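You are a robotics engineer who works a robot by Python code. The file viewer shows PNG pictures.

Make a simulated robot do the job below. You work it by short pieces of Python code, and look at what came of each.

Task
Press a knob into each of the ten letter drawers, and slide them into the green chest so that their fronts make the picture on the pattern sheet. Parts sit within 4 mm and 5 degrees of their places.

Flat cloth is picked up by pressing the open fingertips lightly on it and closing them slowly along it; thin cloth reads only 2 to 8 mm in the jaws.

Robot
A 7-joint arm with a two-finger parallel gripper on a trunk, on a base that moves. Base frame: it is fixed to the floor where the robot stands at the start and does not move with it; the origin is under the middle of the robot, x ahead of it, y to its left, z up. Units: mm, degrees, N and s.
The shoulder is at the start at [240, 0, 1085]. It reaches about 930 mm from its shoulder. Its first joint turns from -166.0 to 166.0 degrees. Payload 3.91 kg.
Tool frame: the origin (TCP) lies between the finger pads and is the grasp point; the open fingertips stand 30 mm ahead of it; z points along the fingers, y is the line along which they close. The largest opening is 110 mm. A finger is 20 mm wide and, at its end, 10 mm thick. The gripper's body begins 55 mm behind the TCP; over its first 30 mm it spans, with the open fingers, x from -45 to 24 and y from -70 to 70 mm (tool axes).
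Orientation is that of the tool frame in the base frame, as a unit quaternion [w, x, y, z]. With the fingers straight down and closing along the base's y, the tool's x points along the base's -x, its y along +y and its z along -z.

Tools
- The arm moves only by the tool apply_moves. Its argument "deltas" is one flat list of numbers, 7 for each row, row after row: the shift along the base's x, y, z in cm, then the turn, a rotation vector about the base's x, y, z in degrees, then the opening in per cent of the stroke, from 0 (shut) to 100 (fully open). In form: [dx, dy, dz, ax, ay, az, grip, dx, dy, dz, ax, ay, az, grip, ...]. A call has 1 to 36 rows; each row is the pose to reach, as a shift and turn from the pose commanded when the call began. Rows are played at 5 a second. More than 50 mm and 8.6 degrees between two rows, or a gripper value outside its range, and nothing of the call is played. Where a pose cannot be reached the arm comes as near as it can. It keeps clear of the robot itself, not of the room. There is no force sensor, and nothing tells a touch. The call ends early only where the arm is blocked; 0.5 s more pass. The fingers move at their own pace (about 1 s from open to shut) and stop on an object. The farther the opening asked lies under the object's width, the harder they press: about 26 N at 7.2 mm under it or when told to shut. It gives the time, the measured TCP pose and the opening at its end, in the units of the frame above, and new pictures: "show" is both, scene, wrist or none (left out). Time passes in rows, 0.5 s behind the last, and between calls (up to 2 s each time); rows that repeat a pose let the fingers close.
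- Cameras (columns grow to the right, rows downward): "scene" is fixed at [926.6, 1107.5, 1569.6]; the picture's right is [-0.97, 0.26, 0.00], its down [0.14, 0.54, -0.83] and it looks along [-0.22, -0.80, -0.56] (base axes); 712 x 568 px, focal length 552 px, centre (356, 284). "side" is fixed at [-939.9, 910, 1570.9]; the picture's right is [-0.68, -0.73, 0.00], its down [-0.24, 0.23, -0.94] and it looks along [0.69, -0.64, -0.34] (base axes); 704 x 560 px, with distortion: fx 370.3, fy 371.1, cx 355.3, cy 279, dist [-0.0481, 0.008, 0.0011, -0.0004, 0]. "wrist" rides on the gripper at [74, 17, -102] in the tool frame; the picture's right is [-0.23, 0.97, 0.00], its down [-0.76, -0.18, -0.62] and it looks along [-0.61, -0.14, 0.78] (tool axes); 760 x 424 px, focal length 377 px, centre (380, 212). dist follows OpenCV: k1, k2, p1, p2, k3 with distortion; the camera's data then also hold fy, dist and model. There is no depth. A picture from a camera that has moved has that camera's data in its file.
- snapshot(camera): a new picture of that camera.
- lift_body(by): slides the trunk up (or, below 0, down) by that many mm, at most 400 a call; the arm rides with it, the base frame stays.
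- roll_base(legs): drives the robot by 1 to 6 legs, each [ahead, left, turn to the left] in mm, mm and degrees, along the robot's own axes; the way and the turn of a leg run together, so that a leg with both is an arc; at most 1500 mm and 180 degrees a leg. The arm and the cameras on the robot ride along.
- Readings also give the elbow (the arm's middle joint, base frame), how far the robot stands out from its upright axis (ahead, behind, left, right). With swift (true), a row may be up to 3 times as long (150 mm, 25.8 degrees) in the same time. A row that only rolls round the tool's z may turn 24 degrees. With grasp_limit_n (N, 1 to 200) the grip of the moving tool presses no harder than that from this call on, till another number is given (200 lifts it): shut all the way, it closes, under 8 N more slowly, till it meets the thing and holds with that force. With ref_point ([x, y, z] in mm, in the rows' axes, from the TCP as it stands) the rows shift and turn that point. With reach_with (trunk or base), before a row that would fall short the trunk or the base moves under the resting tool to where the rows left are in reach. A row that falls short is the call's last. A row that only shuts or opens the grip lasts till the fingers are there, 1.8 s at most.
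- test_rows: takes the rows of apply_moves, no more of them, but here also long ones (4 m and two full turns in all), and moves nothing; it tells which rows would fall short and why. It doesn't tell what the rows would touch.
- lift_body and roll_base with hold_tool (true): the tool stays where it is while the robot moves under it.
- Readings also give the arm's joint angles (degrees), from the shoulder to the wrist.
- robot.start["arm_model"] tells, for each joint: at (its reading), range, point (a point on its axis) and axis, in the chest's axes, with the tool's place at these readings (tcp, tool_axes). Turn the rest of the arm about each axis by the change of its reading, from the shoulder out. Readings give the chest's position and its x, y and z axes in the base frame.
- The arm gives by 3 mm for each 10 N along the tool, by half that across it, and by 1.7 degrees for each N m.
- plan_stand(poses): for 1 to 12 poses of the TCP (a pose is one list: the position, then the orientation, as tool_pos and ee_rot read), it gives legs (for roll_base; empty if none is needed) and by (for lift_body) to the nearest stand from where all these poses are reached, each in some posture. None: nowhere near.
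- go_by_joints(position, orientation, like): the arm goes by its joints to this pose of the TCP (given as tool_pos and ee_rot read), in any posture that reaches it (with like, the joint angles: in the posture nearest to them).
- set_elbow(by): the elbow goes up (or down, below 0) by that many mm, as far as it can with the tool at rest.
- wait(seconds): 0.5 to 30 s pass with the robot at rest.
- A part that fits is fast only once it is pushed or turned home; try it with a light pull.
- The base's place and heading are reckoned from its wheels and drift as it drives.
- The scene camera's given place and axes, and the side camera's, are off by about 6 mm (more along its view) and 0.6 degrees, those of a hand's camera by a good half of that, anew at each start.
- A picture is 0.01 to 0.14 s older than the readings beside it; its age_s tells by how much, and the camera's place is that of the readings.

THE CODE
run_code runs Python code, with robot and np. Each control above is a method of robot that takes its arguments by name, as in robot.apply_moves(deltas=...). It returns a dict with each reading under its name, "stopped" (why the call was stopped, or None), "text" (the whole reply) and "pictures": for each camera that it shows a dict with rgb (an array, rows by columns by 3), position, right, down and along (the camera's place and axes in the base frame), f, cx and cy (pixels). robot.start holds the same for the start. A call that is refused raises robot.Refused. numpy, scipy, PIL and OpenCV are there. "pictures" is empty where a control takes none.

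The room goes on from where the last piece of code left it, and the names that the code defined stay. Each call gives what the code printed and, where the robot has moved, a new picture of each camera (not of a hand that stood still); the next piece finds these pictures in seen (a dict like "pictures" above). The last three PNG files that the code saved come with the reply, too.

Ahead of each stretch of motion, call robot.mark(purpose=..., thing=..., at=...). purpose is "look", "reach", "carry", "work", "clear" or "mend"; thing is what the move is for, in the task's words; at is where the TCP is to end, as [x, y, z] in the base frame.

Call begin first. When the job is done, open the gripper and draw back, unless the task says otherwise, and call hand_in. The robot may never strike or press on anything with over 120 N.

Request:
begin()

```text
The code runs in /workdir/runs/start0.
t: 0.0
tool_pos: [500.7, 61.3, 1267.3]
ee_rot: [0.0, 0.0, 1.0, 0.0]
grip_width: 110.0
joint angles: [59.3, 121.3, -41.5, 109.9, -38.7, 115.2, -102.7]
elbow: [410.5, -243.0, 1294.7]
trunk travel left (down, up): [-600.0, 82.0]
robot x, y, heading: [-5.9, -0.5, -0.0]
stands out: [546.0, 340.0, 340.0, 340.0]
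chest position: [141.0, 0.6, 1085.6]
chest axes: [[1.0, 0.0, 0.0], [0.0, 1.0, 0.0], [0.0, 0.0, 1.0]]
at 0 s; pictures: scene, wrist, side
```

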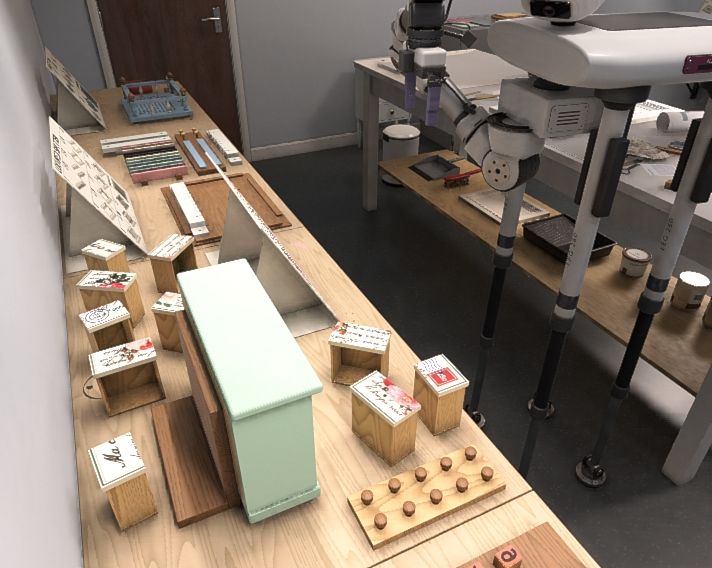

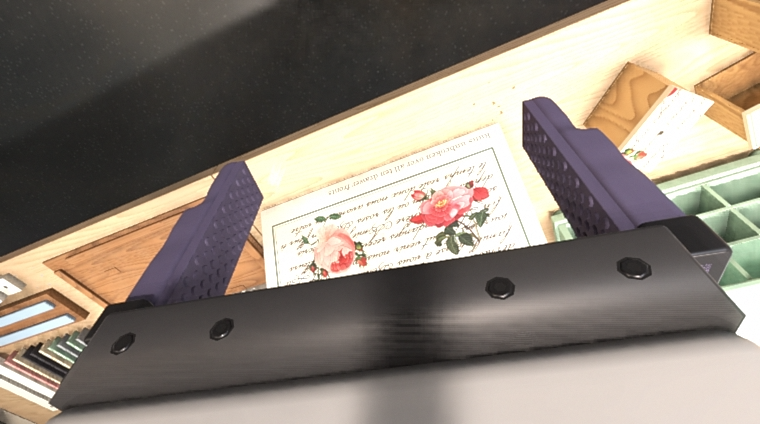

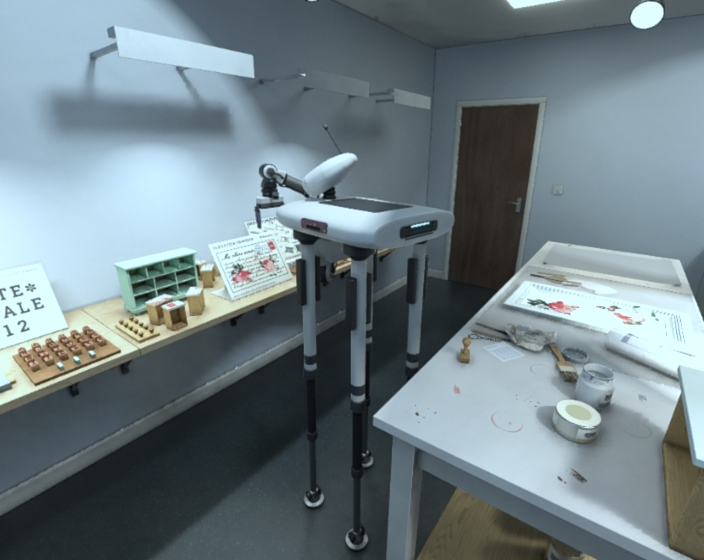

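```python
import json, os
from PIL import Image
print(os.getcwd(), os.listdir('.'))
s=robot.start
for k,v in s.items():
    if k!='pictures': print(k, v)
for k,p in s['pictures'].items():
    print(k,{a:b for a,b in p.items() if a!='rgb'})
def up(rgb,name,box=None,z=2):
    im=Image.fromarray(np.asarray(rgb).astype(np.uint8))
    if box: im=im.crop(box)
    im=im.resize((int(im.width*z),int(im.height*z)),Image.LANCZOS)
    im.save(name)
up(s['pictures']['scene']['rgb'],'a.png',(40,200,540,568),3)
up(s['pictures']['side']['rgb'],'b.png',(90,200,330,360),6)
up(s['pictures']['wrist']['rgb'],'c.png',None,2)
print([m for m in dir(robot) if not m.startswith('_')])
```

```text
/workdir/runs/start0 ['now.json', '.link', '.new', '.mark', '.shown', 'printed.txt', 'pics']
stopped None
text t: 0.0
tool_pos: [500.7, 61.3, 1267.3]
ee_rot: [0.0, 0.0, 1.0, 0.0]
grip_width: 110.0
joint angles: [59.3, 121.3, -41.5, 109.9, -38.7, 115.2, -102.7]
elbow: [410.5, -243.0, 1294.7]
trunk travel left (down, up): [-600.0, 82.0]
robot x, y, heading: [-5.9, -0.5, -0.0]
stands out: [546.0, 340.0, 340.0, 340.0]
chest position: [141.0, 0.6, 1085.6]
chest axes: [[1.0, 0.0, 0.0], [0.0, 1.0, 0.0], [0.0, 0.0, 1.0]]
t 0.0
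tool_pos [500.7, 61.3, 1267.3]
ee_rot [0.0, 0.0, 1.0, 0.0]
grip_width 110.0
joint angles [59.3, 121.3, -41.5, 109.9, -38.7, 115.2, -102.7]
elbow [410.5, -243.0, 1294.7]
trunk travel left (down, up) [-600.0, 82.0]
robot x, y, heading [-5.9, -0.5, -0.0]
stands out [546.0, 340.0, 340.0, 340.0]
chest position [141.0, 0.6, 1085.6]
chest axes [[1.0, 0.0, 0.0], [0.0, 1.0, 0.0], [0.0, 0.0, 1.0]]
arm_model {'at': [59.27, 121.25, -41.46, 109.93, -38.72, 115.16, -102.74], 'range': [[-164.0, 164.0], [-66.0, 124.0], [-147.0, 147.0], [2.0, 147.0], [-164.0, 164.0], [-115.0, 115.0], [-172.0, 172.0]], 'point': [[100.0, 0.0, 100.0], [100.0, 0.0, 0.0], [147.2, -79.4, 56.0], [270.3, -240.8, 209.4], [312.2, -155.4, 283.3], [361.0, 60.7, 387.5], [361.0, 60.7, 317.5]], 'axis': [[0.0, 0.0, -1.0], [-0.8596, -0.511, 0.0], [0.4369, -0.7348, 0.5188], [-0.8197, -0.0878, 0.566], [0.1992, 0.8828, 0.4255], [-0.9754, 0.2202, -0.0002], [0.0002, 0.0003, -1.0]], 'slides': [False, False, False, False, False, False, False], 'tcp': [361.1, 60.8, 182.5], 'tool_axes': [[-1.0, -0.0002, -0.0002], [-0.0002, 1.0, 0.0003], [0.0002, 0.0003, -1.0]]}
scene {'position': array([ 926.6, 1107.5, 1569.6]), 'right': array([-0.9658,  0.2592,  0.    ]), 'down': array([ 0.144 ,  0.5366, -0.8314]), 'along': array([-0.2155, -0.803 , -0.5556]), 'f': 552.1, 'cx': 356.0, 'cy': 284.0, 'age_s': 0.072}
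wrist {'position': array([ 428.5,   76.5, 1369.1]), 'right': array([2.266e-01, 9.740e-01, 6.000e-04]), 'down': array([ 0.762 , -0.1775,  0.6228]), 'along': array([ 0.6067, -0.1407, -0.7824]), 'f': 376.7, 'cx': 380.0, 'cy': 212.0, 'age_s': 0.041}
side {'position': array([-939.9,  910. , 1570.9]), 'right': array([-0.6829, -0.7305,  0.    ]), 'down': array([-0.2448,  0.2288, -0.9422]), 'along': array([ 0.6883, -0.6434, -0.335 ]), 'f': 370.3, 'cx': 355.3, 'cy': 279.0, 'fy': 371.1, 'dist': array([-0.0481,  0.008 ,  0.0011, -0.0004,  0.    ]), 'model': 'radial', 'age_s': 0.048}
['Refused', 'start']
at 0 s; pictures: a.png, b.png, c.png
```

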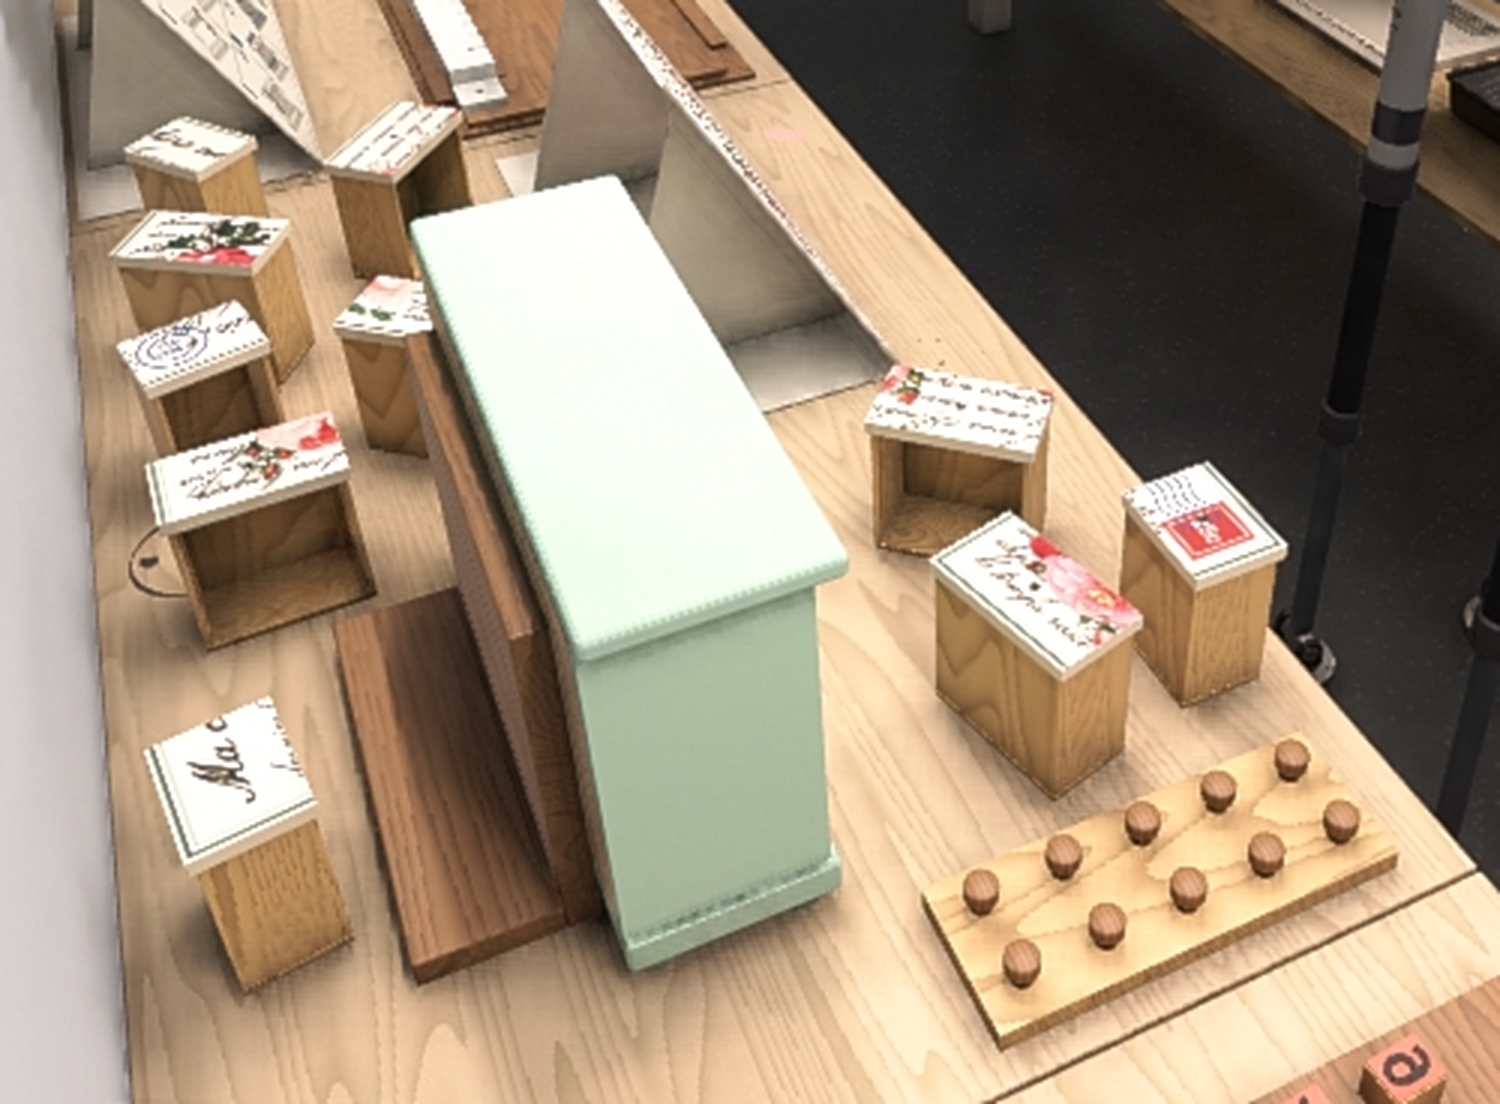

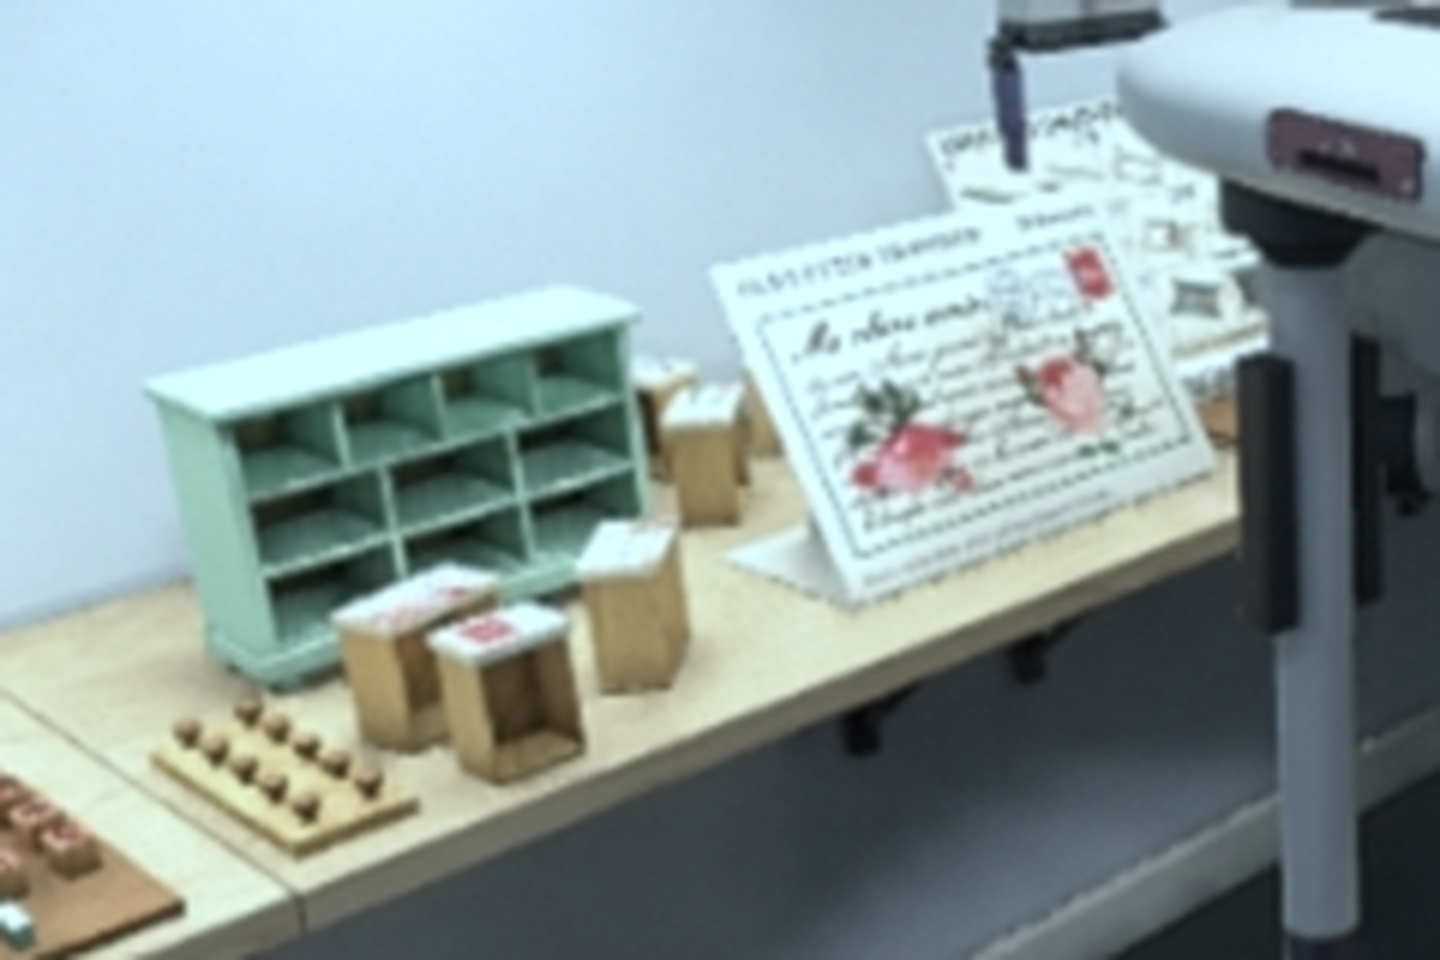

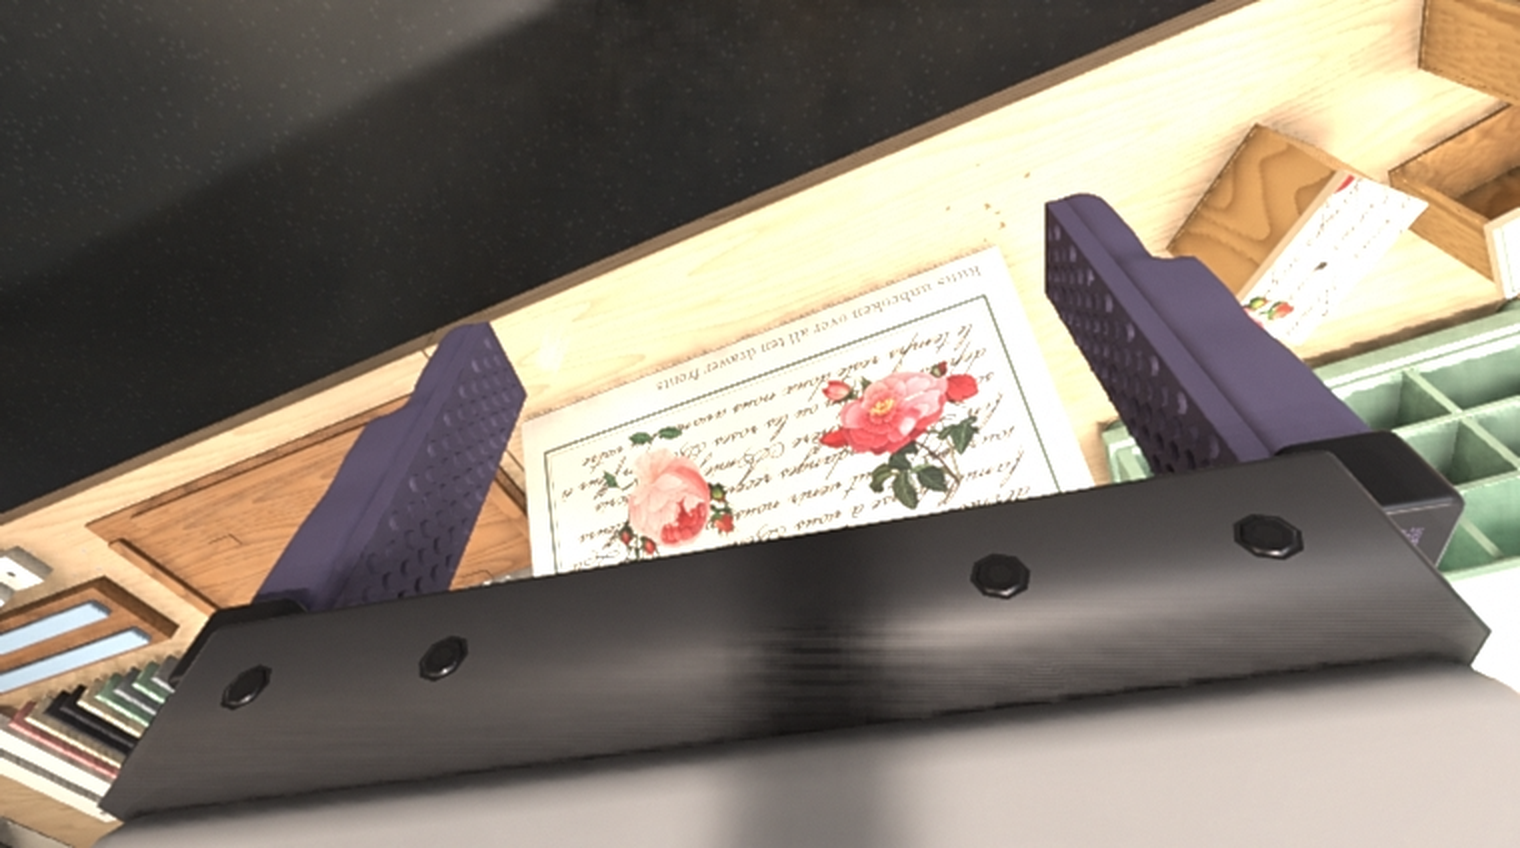

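```python
import cv2
from scipy.spatial.transform import Rotation as Rot
from scipy.optimize import least_squares
np.set_printoptions(precision=2,suppress=True,linewidth=160)
def camR(c): return np.array([c['right'],c['down'],c['along']],float)
def camK(c): return np.array([[c['f'],0,c['cx']],[0,c.get('fy',c['f']),c['cy']],[0,0,1.]])
def ray(c,u,v):
    if 'dist' in c:
        x,y=cv2.undistortPoints(np.array([[[u,v]]],float),camK(c),np.array(c['dist'],float))[0,0]
    else:
        x,y=(u-c['cx'])/c['f'],(v-c['cy'])/c['f']
    d=camR(c).T@np.array([x,y,1.]); return np.array(c['position'],float),d/np.linalg.norm(d)
def proj(c,P):
    P=np.asarray(P,float); sh=P.shape[:-1]; P=P.reshape(-1,3)
    q=(P-np.array(c['position']))@camR(c).T
    x=q[:,0]/q[:,2]; y=q[:,1]/q[:,2]
    if 'dist' in c:
        k1,k2,p1,p2,k3=c['dist']; r2=x*x+y*y; g=1+k1*r2+k2*r2**2+k3*r2**3
        x,y=x*g+2*p1*x*y+p2*(r2+2*x*x), y*g+p1*(r2+2*y*y)+2*p2*x*y
    return np.stack([c['f']*x+c['cx'],c.get('fy',c['f'])*y+c['cy']],-1).reshape(sh+(2,))
def onz(c,u,v,z):
    o,d=ray(c,u,v); return o+d*(z-o[2])/d[2]
def tri(*obs):
    A=np.zeros((3,3));b=np.zeros(3);rs=[ray(*o) for o in obs]
    for o,d in rs:
        M=np.eye(3)-np.outer(d,d);A+=M;b+=M@o
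    p=np.linalg.solve(A,b)
    return p,[round(float(np.linalg.norm(np.cross(p-o,d))),1) for o,d in rs]
P0=robot.start['pictures']; SC=P0['scene']; SD=P0['side']; W0=P0['wrist']
a=lambda X,Y:(SC,40+X/3,200+Y/3)
b=lambda X,Y:(SD,90+X/6,200+Y/6)
c=lambda X,Y:(W0,X/2,Y/2)
print('chest top front +y',tri(a(848,560),b(203,415)))
print('chest top back +y',tri(a(580,655),b(143,385)))
print('chest top front -y',tri(a(617,176),b(643,308)))
print('chest top back -y',tri(a(412,220),b(560,286)))
print('tray',tri(a(1398,855),b(297,842)),tri(a(1305,732),b(418,800)),tri(a(1001,1030),b(152,762)))
print('sheet corner',tri(a(905,368),b(852,603),c(1000,247)))
print('seam',tri(a(1478,872),b(300,893)))
print('stamp drawer',tri(a(1288,545),b(470,648)),tri(a(1205,462),b(570,615)))
print('stamp drawer bottom',tri(a(1260,680),b(497,783)))
print('drawer3 bottom',tri(b(672,688),c(1257,125)))
```

```text
chest top front +y (array([ 837.67,  618.32, 1085.02]), [0.9, 0.9])
chest top back +y (array([ 948.66,  637.28, 1084.21]), [1.9, 1.9])
chest top front -y (array([ 899.27,  275.6 , 1083.42]), [2.9, 2.9])
chest top back -y (array([1011.03,  303.81, 1087.8 ]), [1.3, 1.3])
tray (array([574.9 , 662.47, 860.45]), [1.0, 1.0]) (array([586.44, 581.52, 859.81]), [1.0, 1.0]) (array([791.64, 702.27, 855.44]), [3.8, 3.8])
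sheet corner (array([713.79, 199.22, 850.35]), [2.4, 6.6, 6.7])
seam (array([533.21, 673.36, 845.13]), [0.2, 0.2])
stamp drawer (array([586.89, 532.94, 955.78]), [1.8, 1.8]) (array([603.16, 459.18, 954.26]), [1.1, 1.1])
stamp drawer bottom (array([590.27, 531.02, 851.05]), [1.9, 1.9])
drawer3 bottom (array([662.3 , 371.65, 847.73]), [5.3, 5.3])
at 0 s; pictures: none, as the robot has not moved
```

```python
from PIL import ImageDraw
def rect(c,O,U,V,u0,u1,v0,v1,s=2,interp=cv2.INTER_CUBIC):
    # image cols along U (u0..u1), rows along V (v0..v1)
    us=u0+(np.arange(int((u1-u0)*s))+.5)/s; vs=v0+(np.arange(int((v1-v0)*s))+.5)/s
    P=np.array(O,float)+us[None,:,None]*np.array(U,float)+vs[:,None,None]*np.array(V,float)
    uv=(proj(c,P)-.5).astype(np.float32)
    return cv2.remap(np.asarray(c['rgb']).astype(np.uint8),uv[...,0],uv[...,1],interp)
def topview(c,z,x0,x1,y0,y1,s=2,grid=50,name=None):
    # up = +x, left = +y
    im=Image.fromarray(rect(c,[x1,y1,z],[0,-1,0],[-1,0,0],0,y1-y0,0,x1-x0,s))
    d=ImageDraw.Draw(im)
    if grid:
        for x in range(int(np.ceil(x0/grid)*grid),int(x1),grid):
            d.line([(0,(x1-x)*s),(12,(x1-x)*s)],fill=(0,0,255)); d.text((14,(x1-x)*s-5),str(x),fill=(0,0,255))
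            for y in range(int(np.ceil(y0/grid)*grid),int(y1),grid):
                X,Y=(y1-y)*s,(x1-x)*s; d.line([(X-3,Y),(X+3,Y)],fill=(0,0,255)); d.line([(X,Y-3),(X,Y+3)],fill=(0,0,255))
        for y in range(int(np.ceil(y0/grid)*grid),int(y1),grid):
            d.text(((y1-y)*s-8,2),str(y),fill=(0,0,255))
    if name: im.save(name)
    return im
topview(SC,955,500,1220,-50,750,2,name='a.png')
topview(SC,849,480,1220,-250,800,1.5,name='b.png')
```

```text
at 0 s; pictures: a.png, b.png
```

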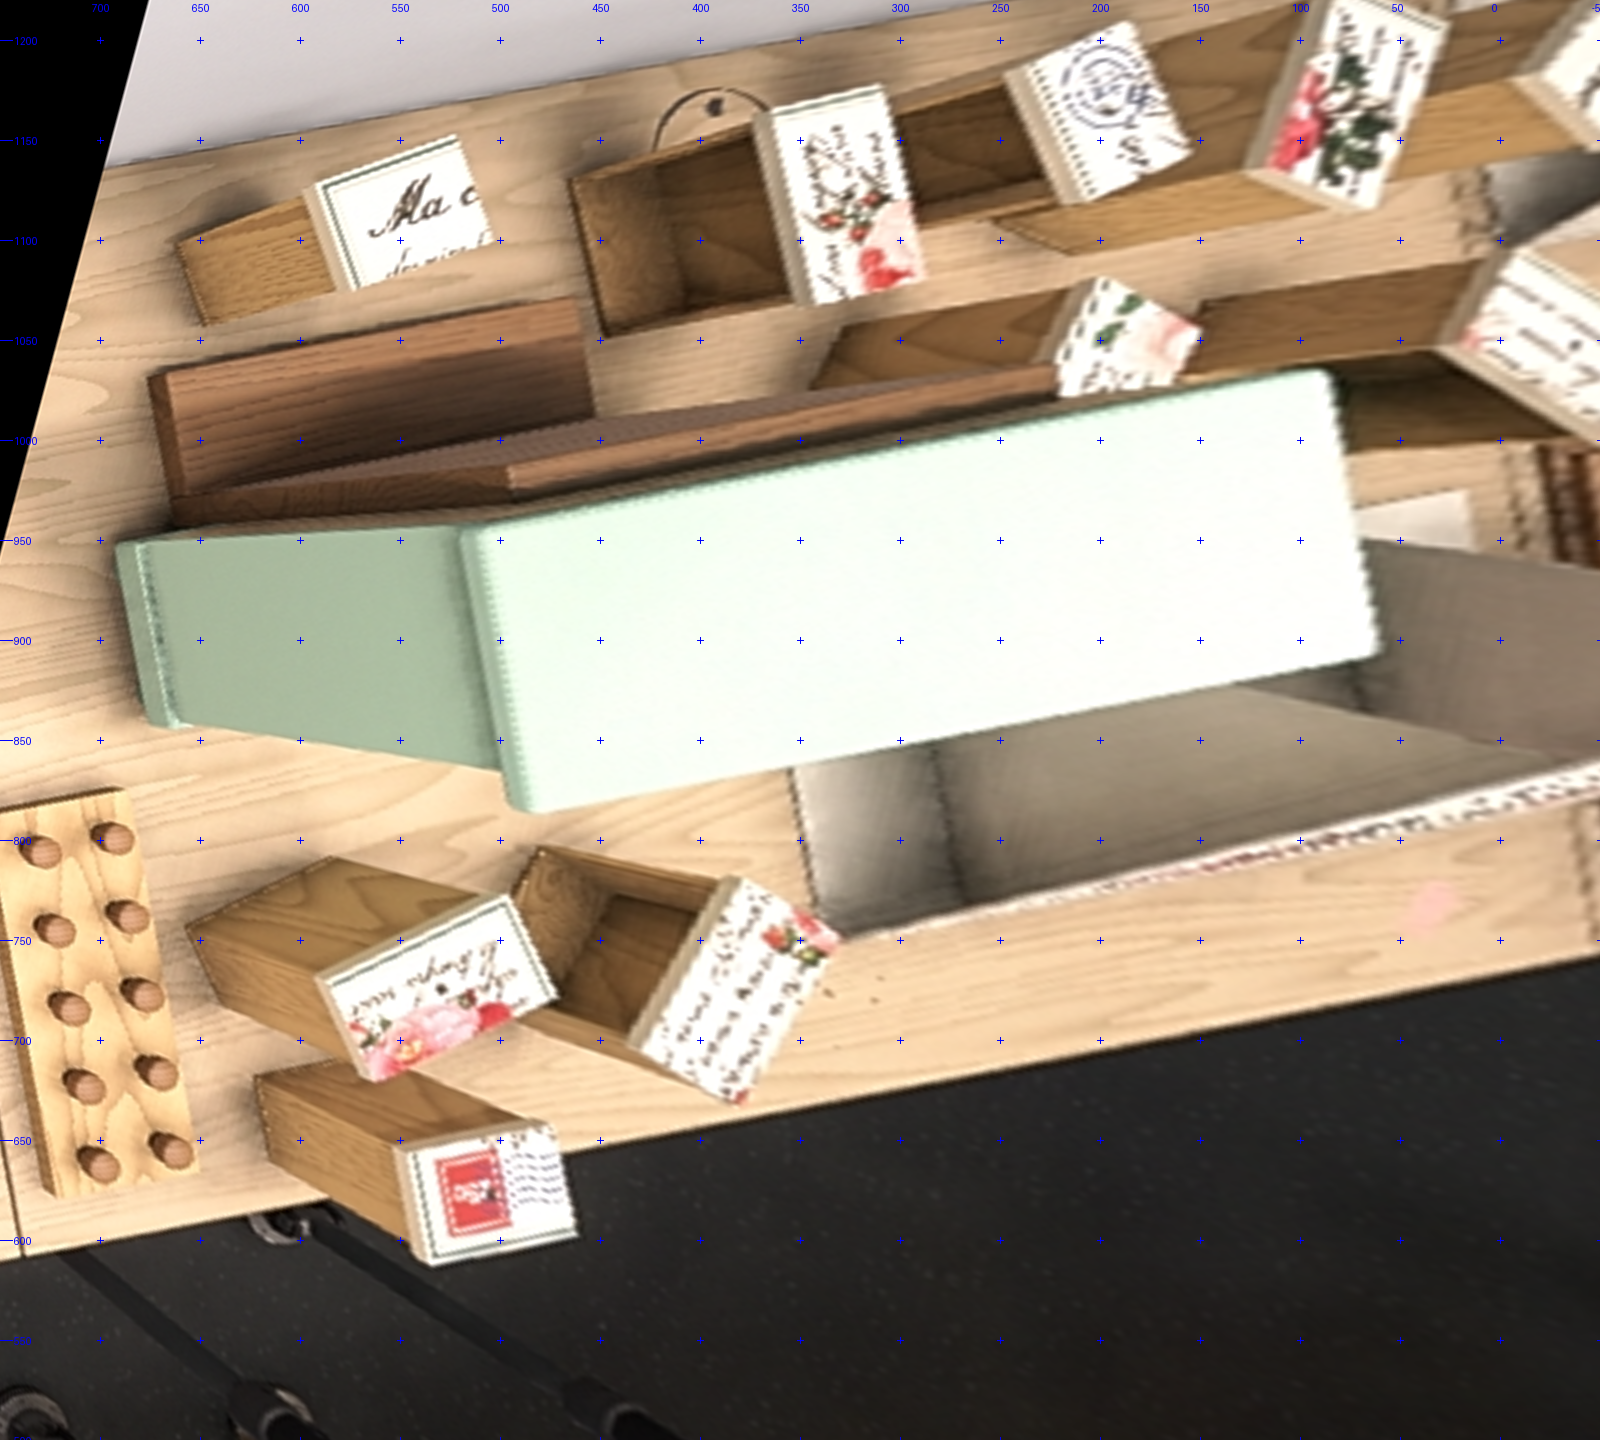

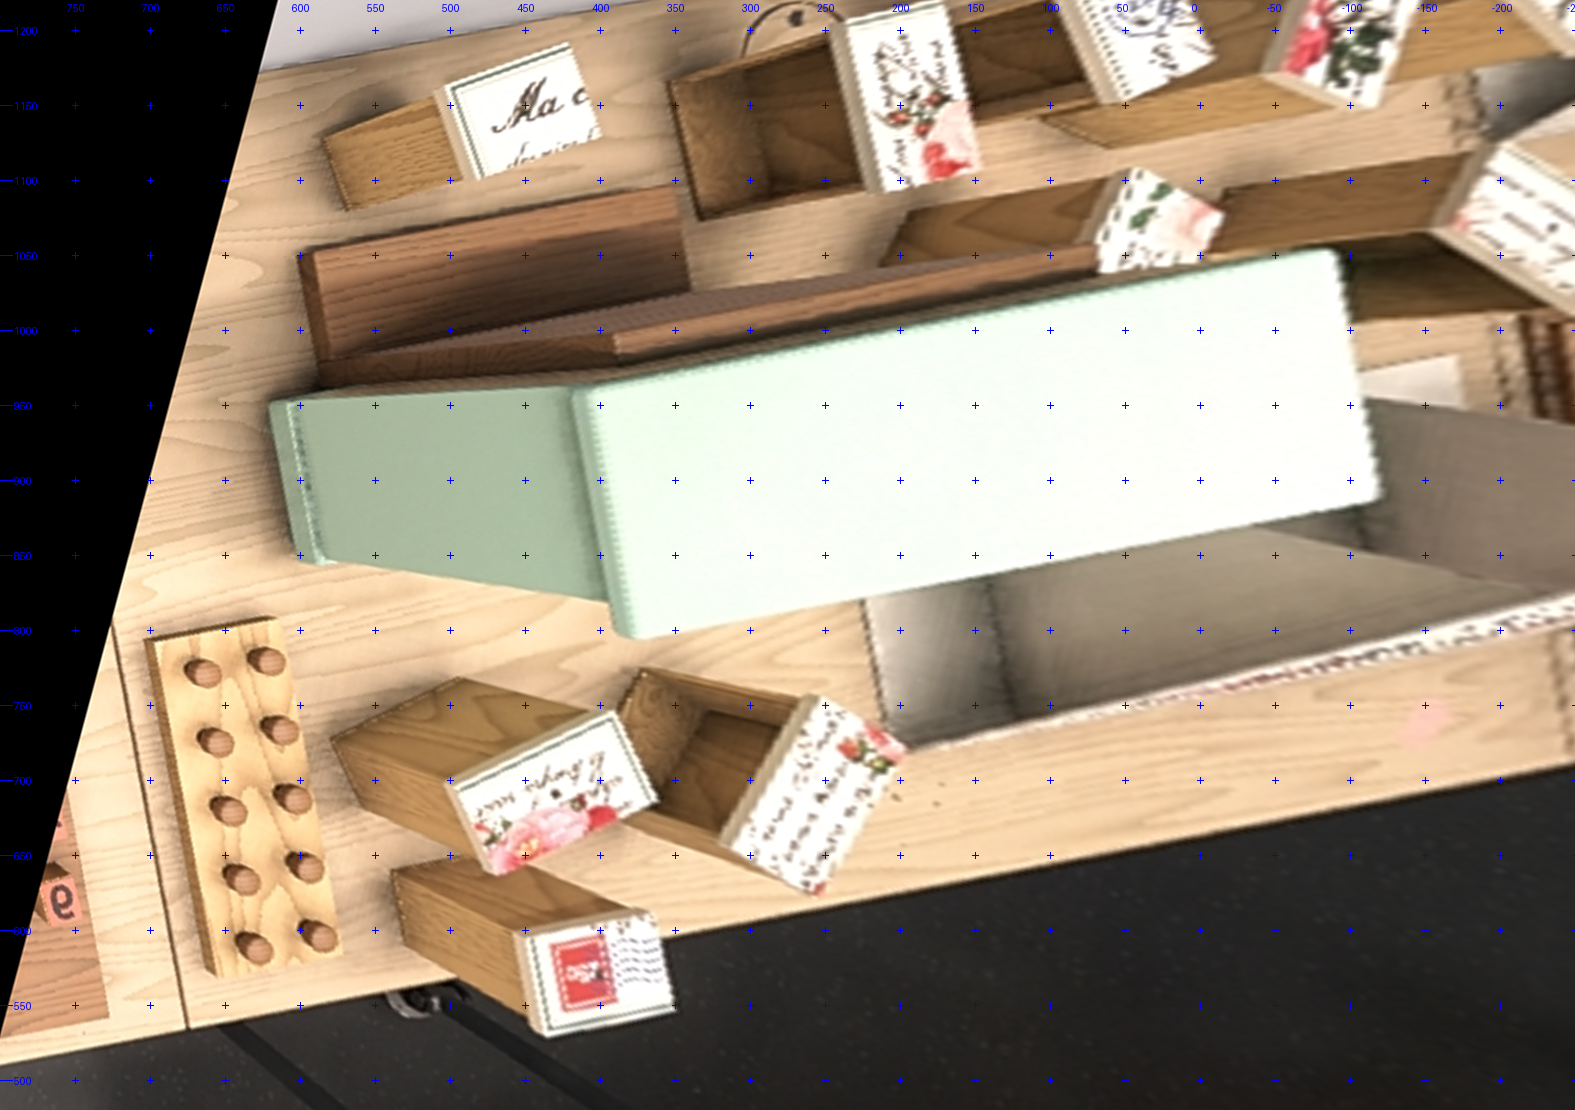

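```python
topview(SC,953,940,1300,-150,650,2,name='a.png')
up(SC['rgb'],'b.png',(60,215,220,430),7)
up(SD['rgb'],'c.png',(200,225,300,305),14)
```

```text
at 0 s; pictures: a.png, b.png, c.png
```

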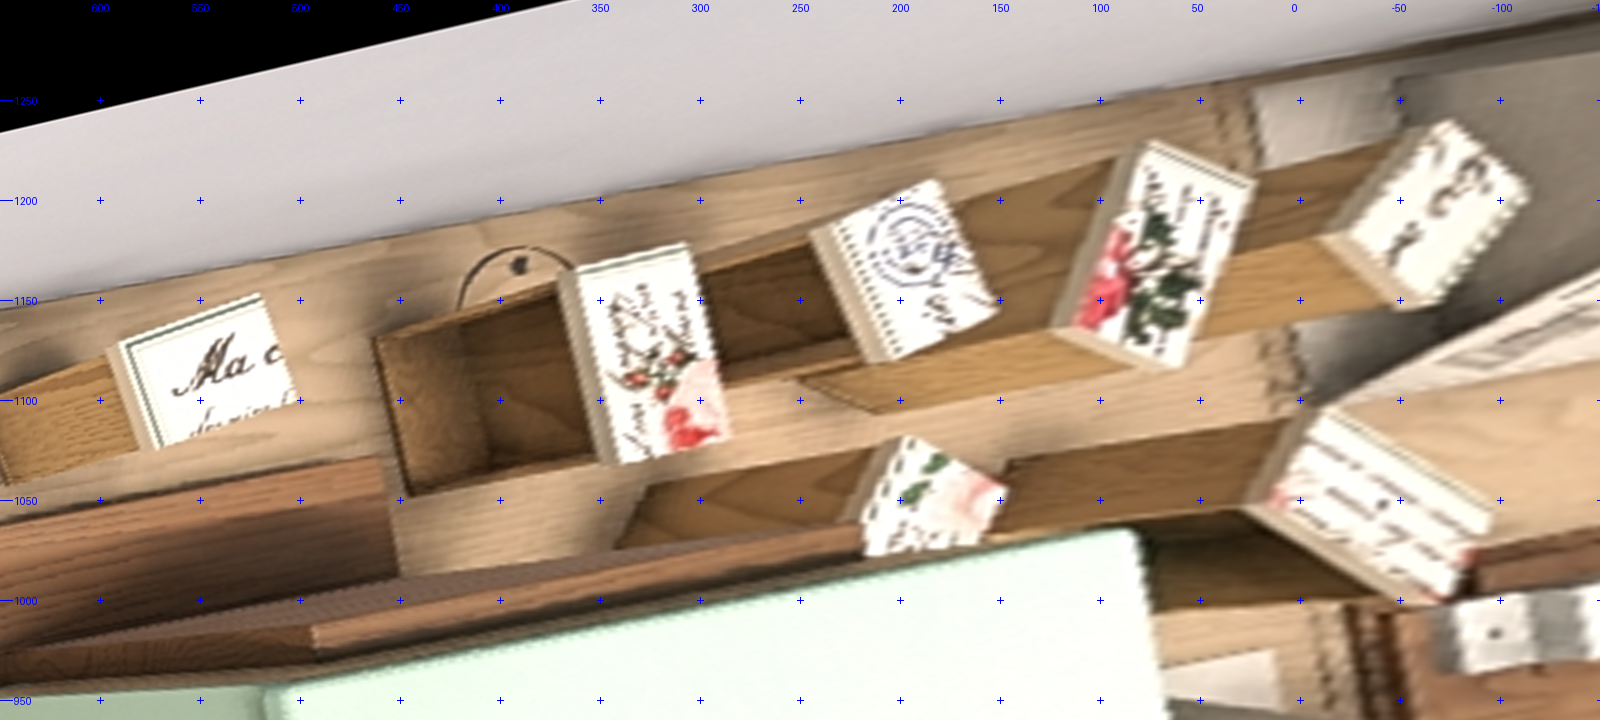

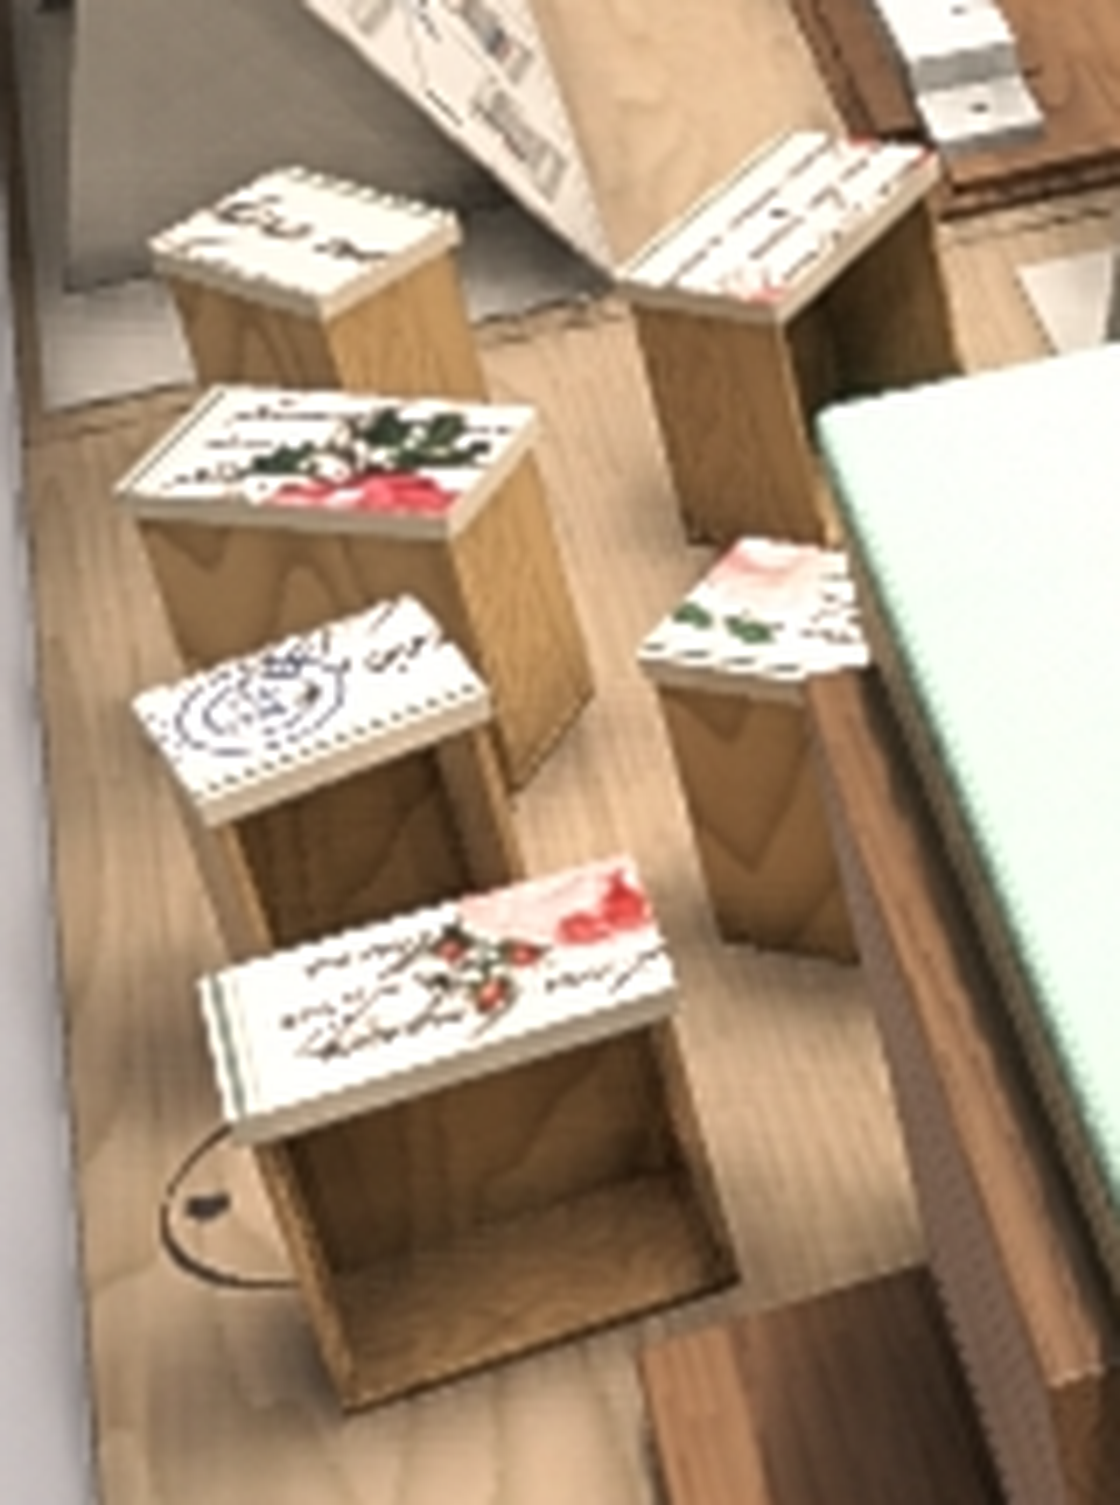

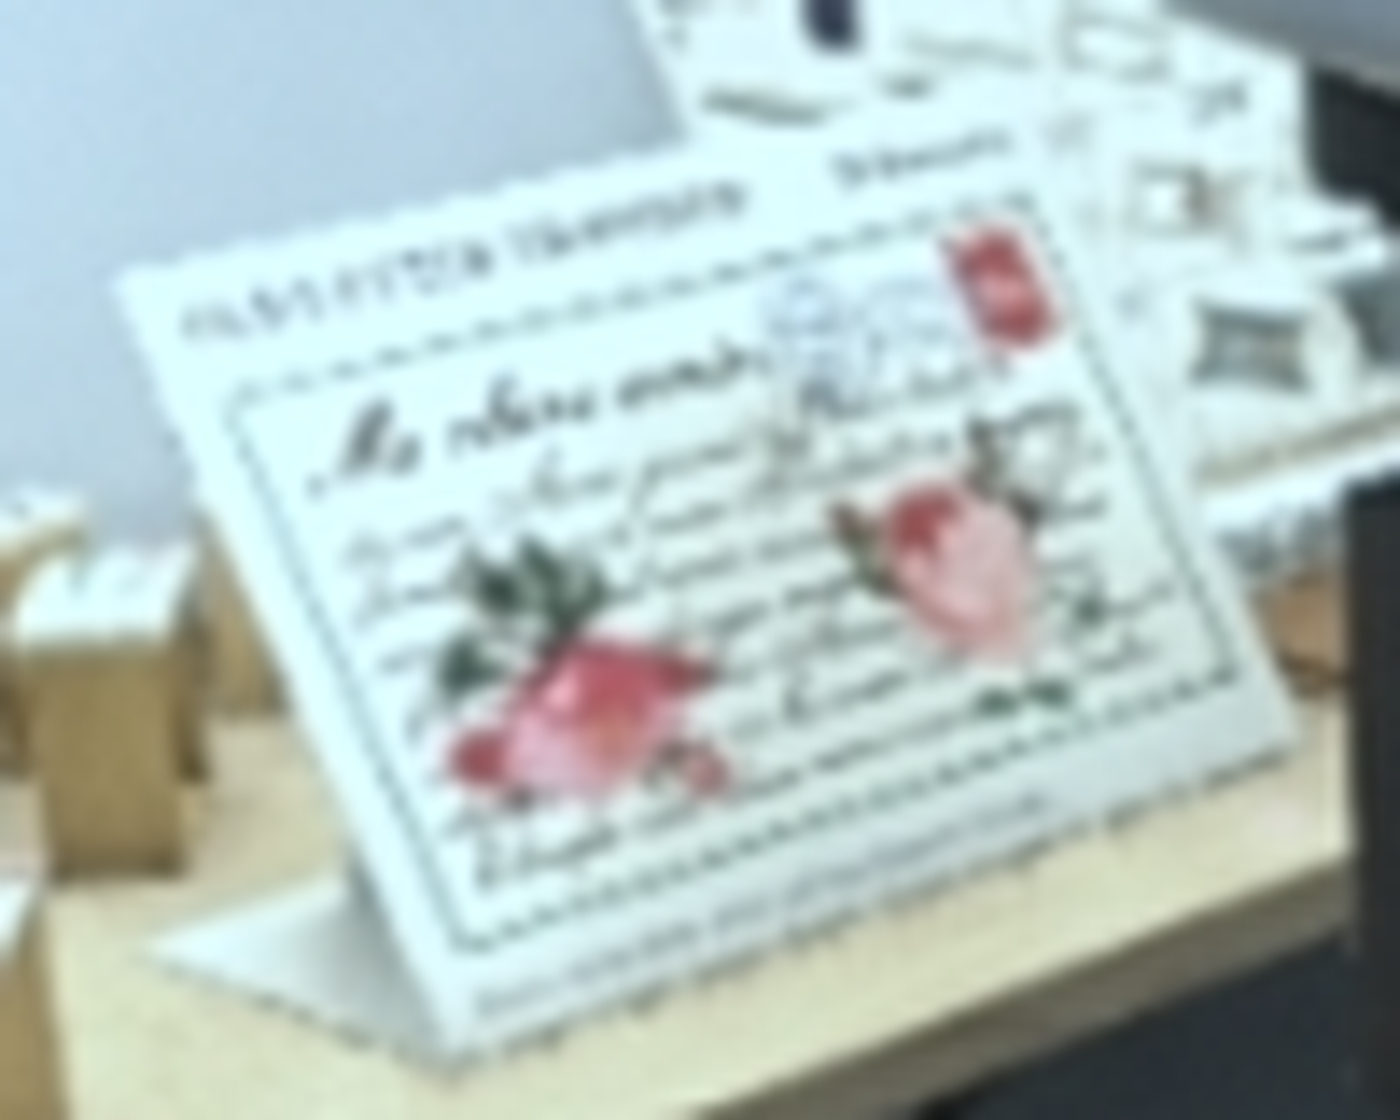

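```python
up(SC['rgb'],'a.png',(370,0,610,200),6)
up(SD['rgb'],'b.png',(235,140,385,270),9)
up(SC['rgb'],'c.png',(340,435,520,555),8)
for uv in [(475,418),(540,405),(591,472)]: print(onz(SC,*uv,30))
for uv in [(314,497),(357,538),(366,458)]: print(onz(SD,*uv,30))
```

```text
[ 136.42 -146.51   30.  ]
[-128.89 -142.47   30.  ]
[-133.61  171.39   30.  ]
[124.9  180.69  30.  ]
[-157.78  168.6    30.  ]
[ 126.02 -164.22   30.  ]
at 0 s; pictures: a.png, b.png, c.png
```

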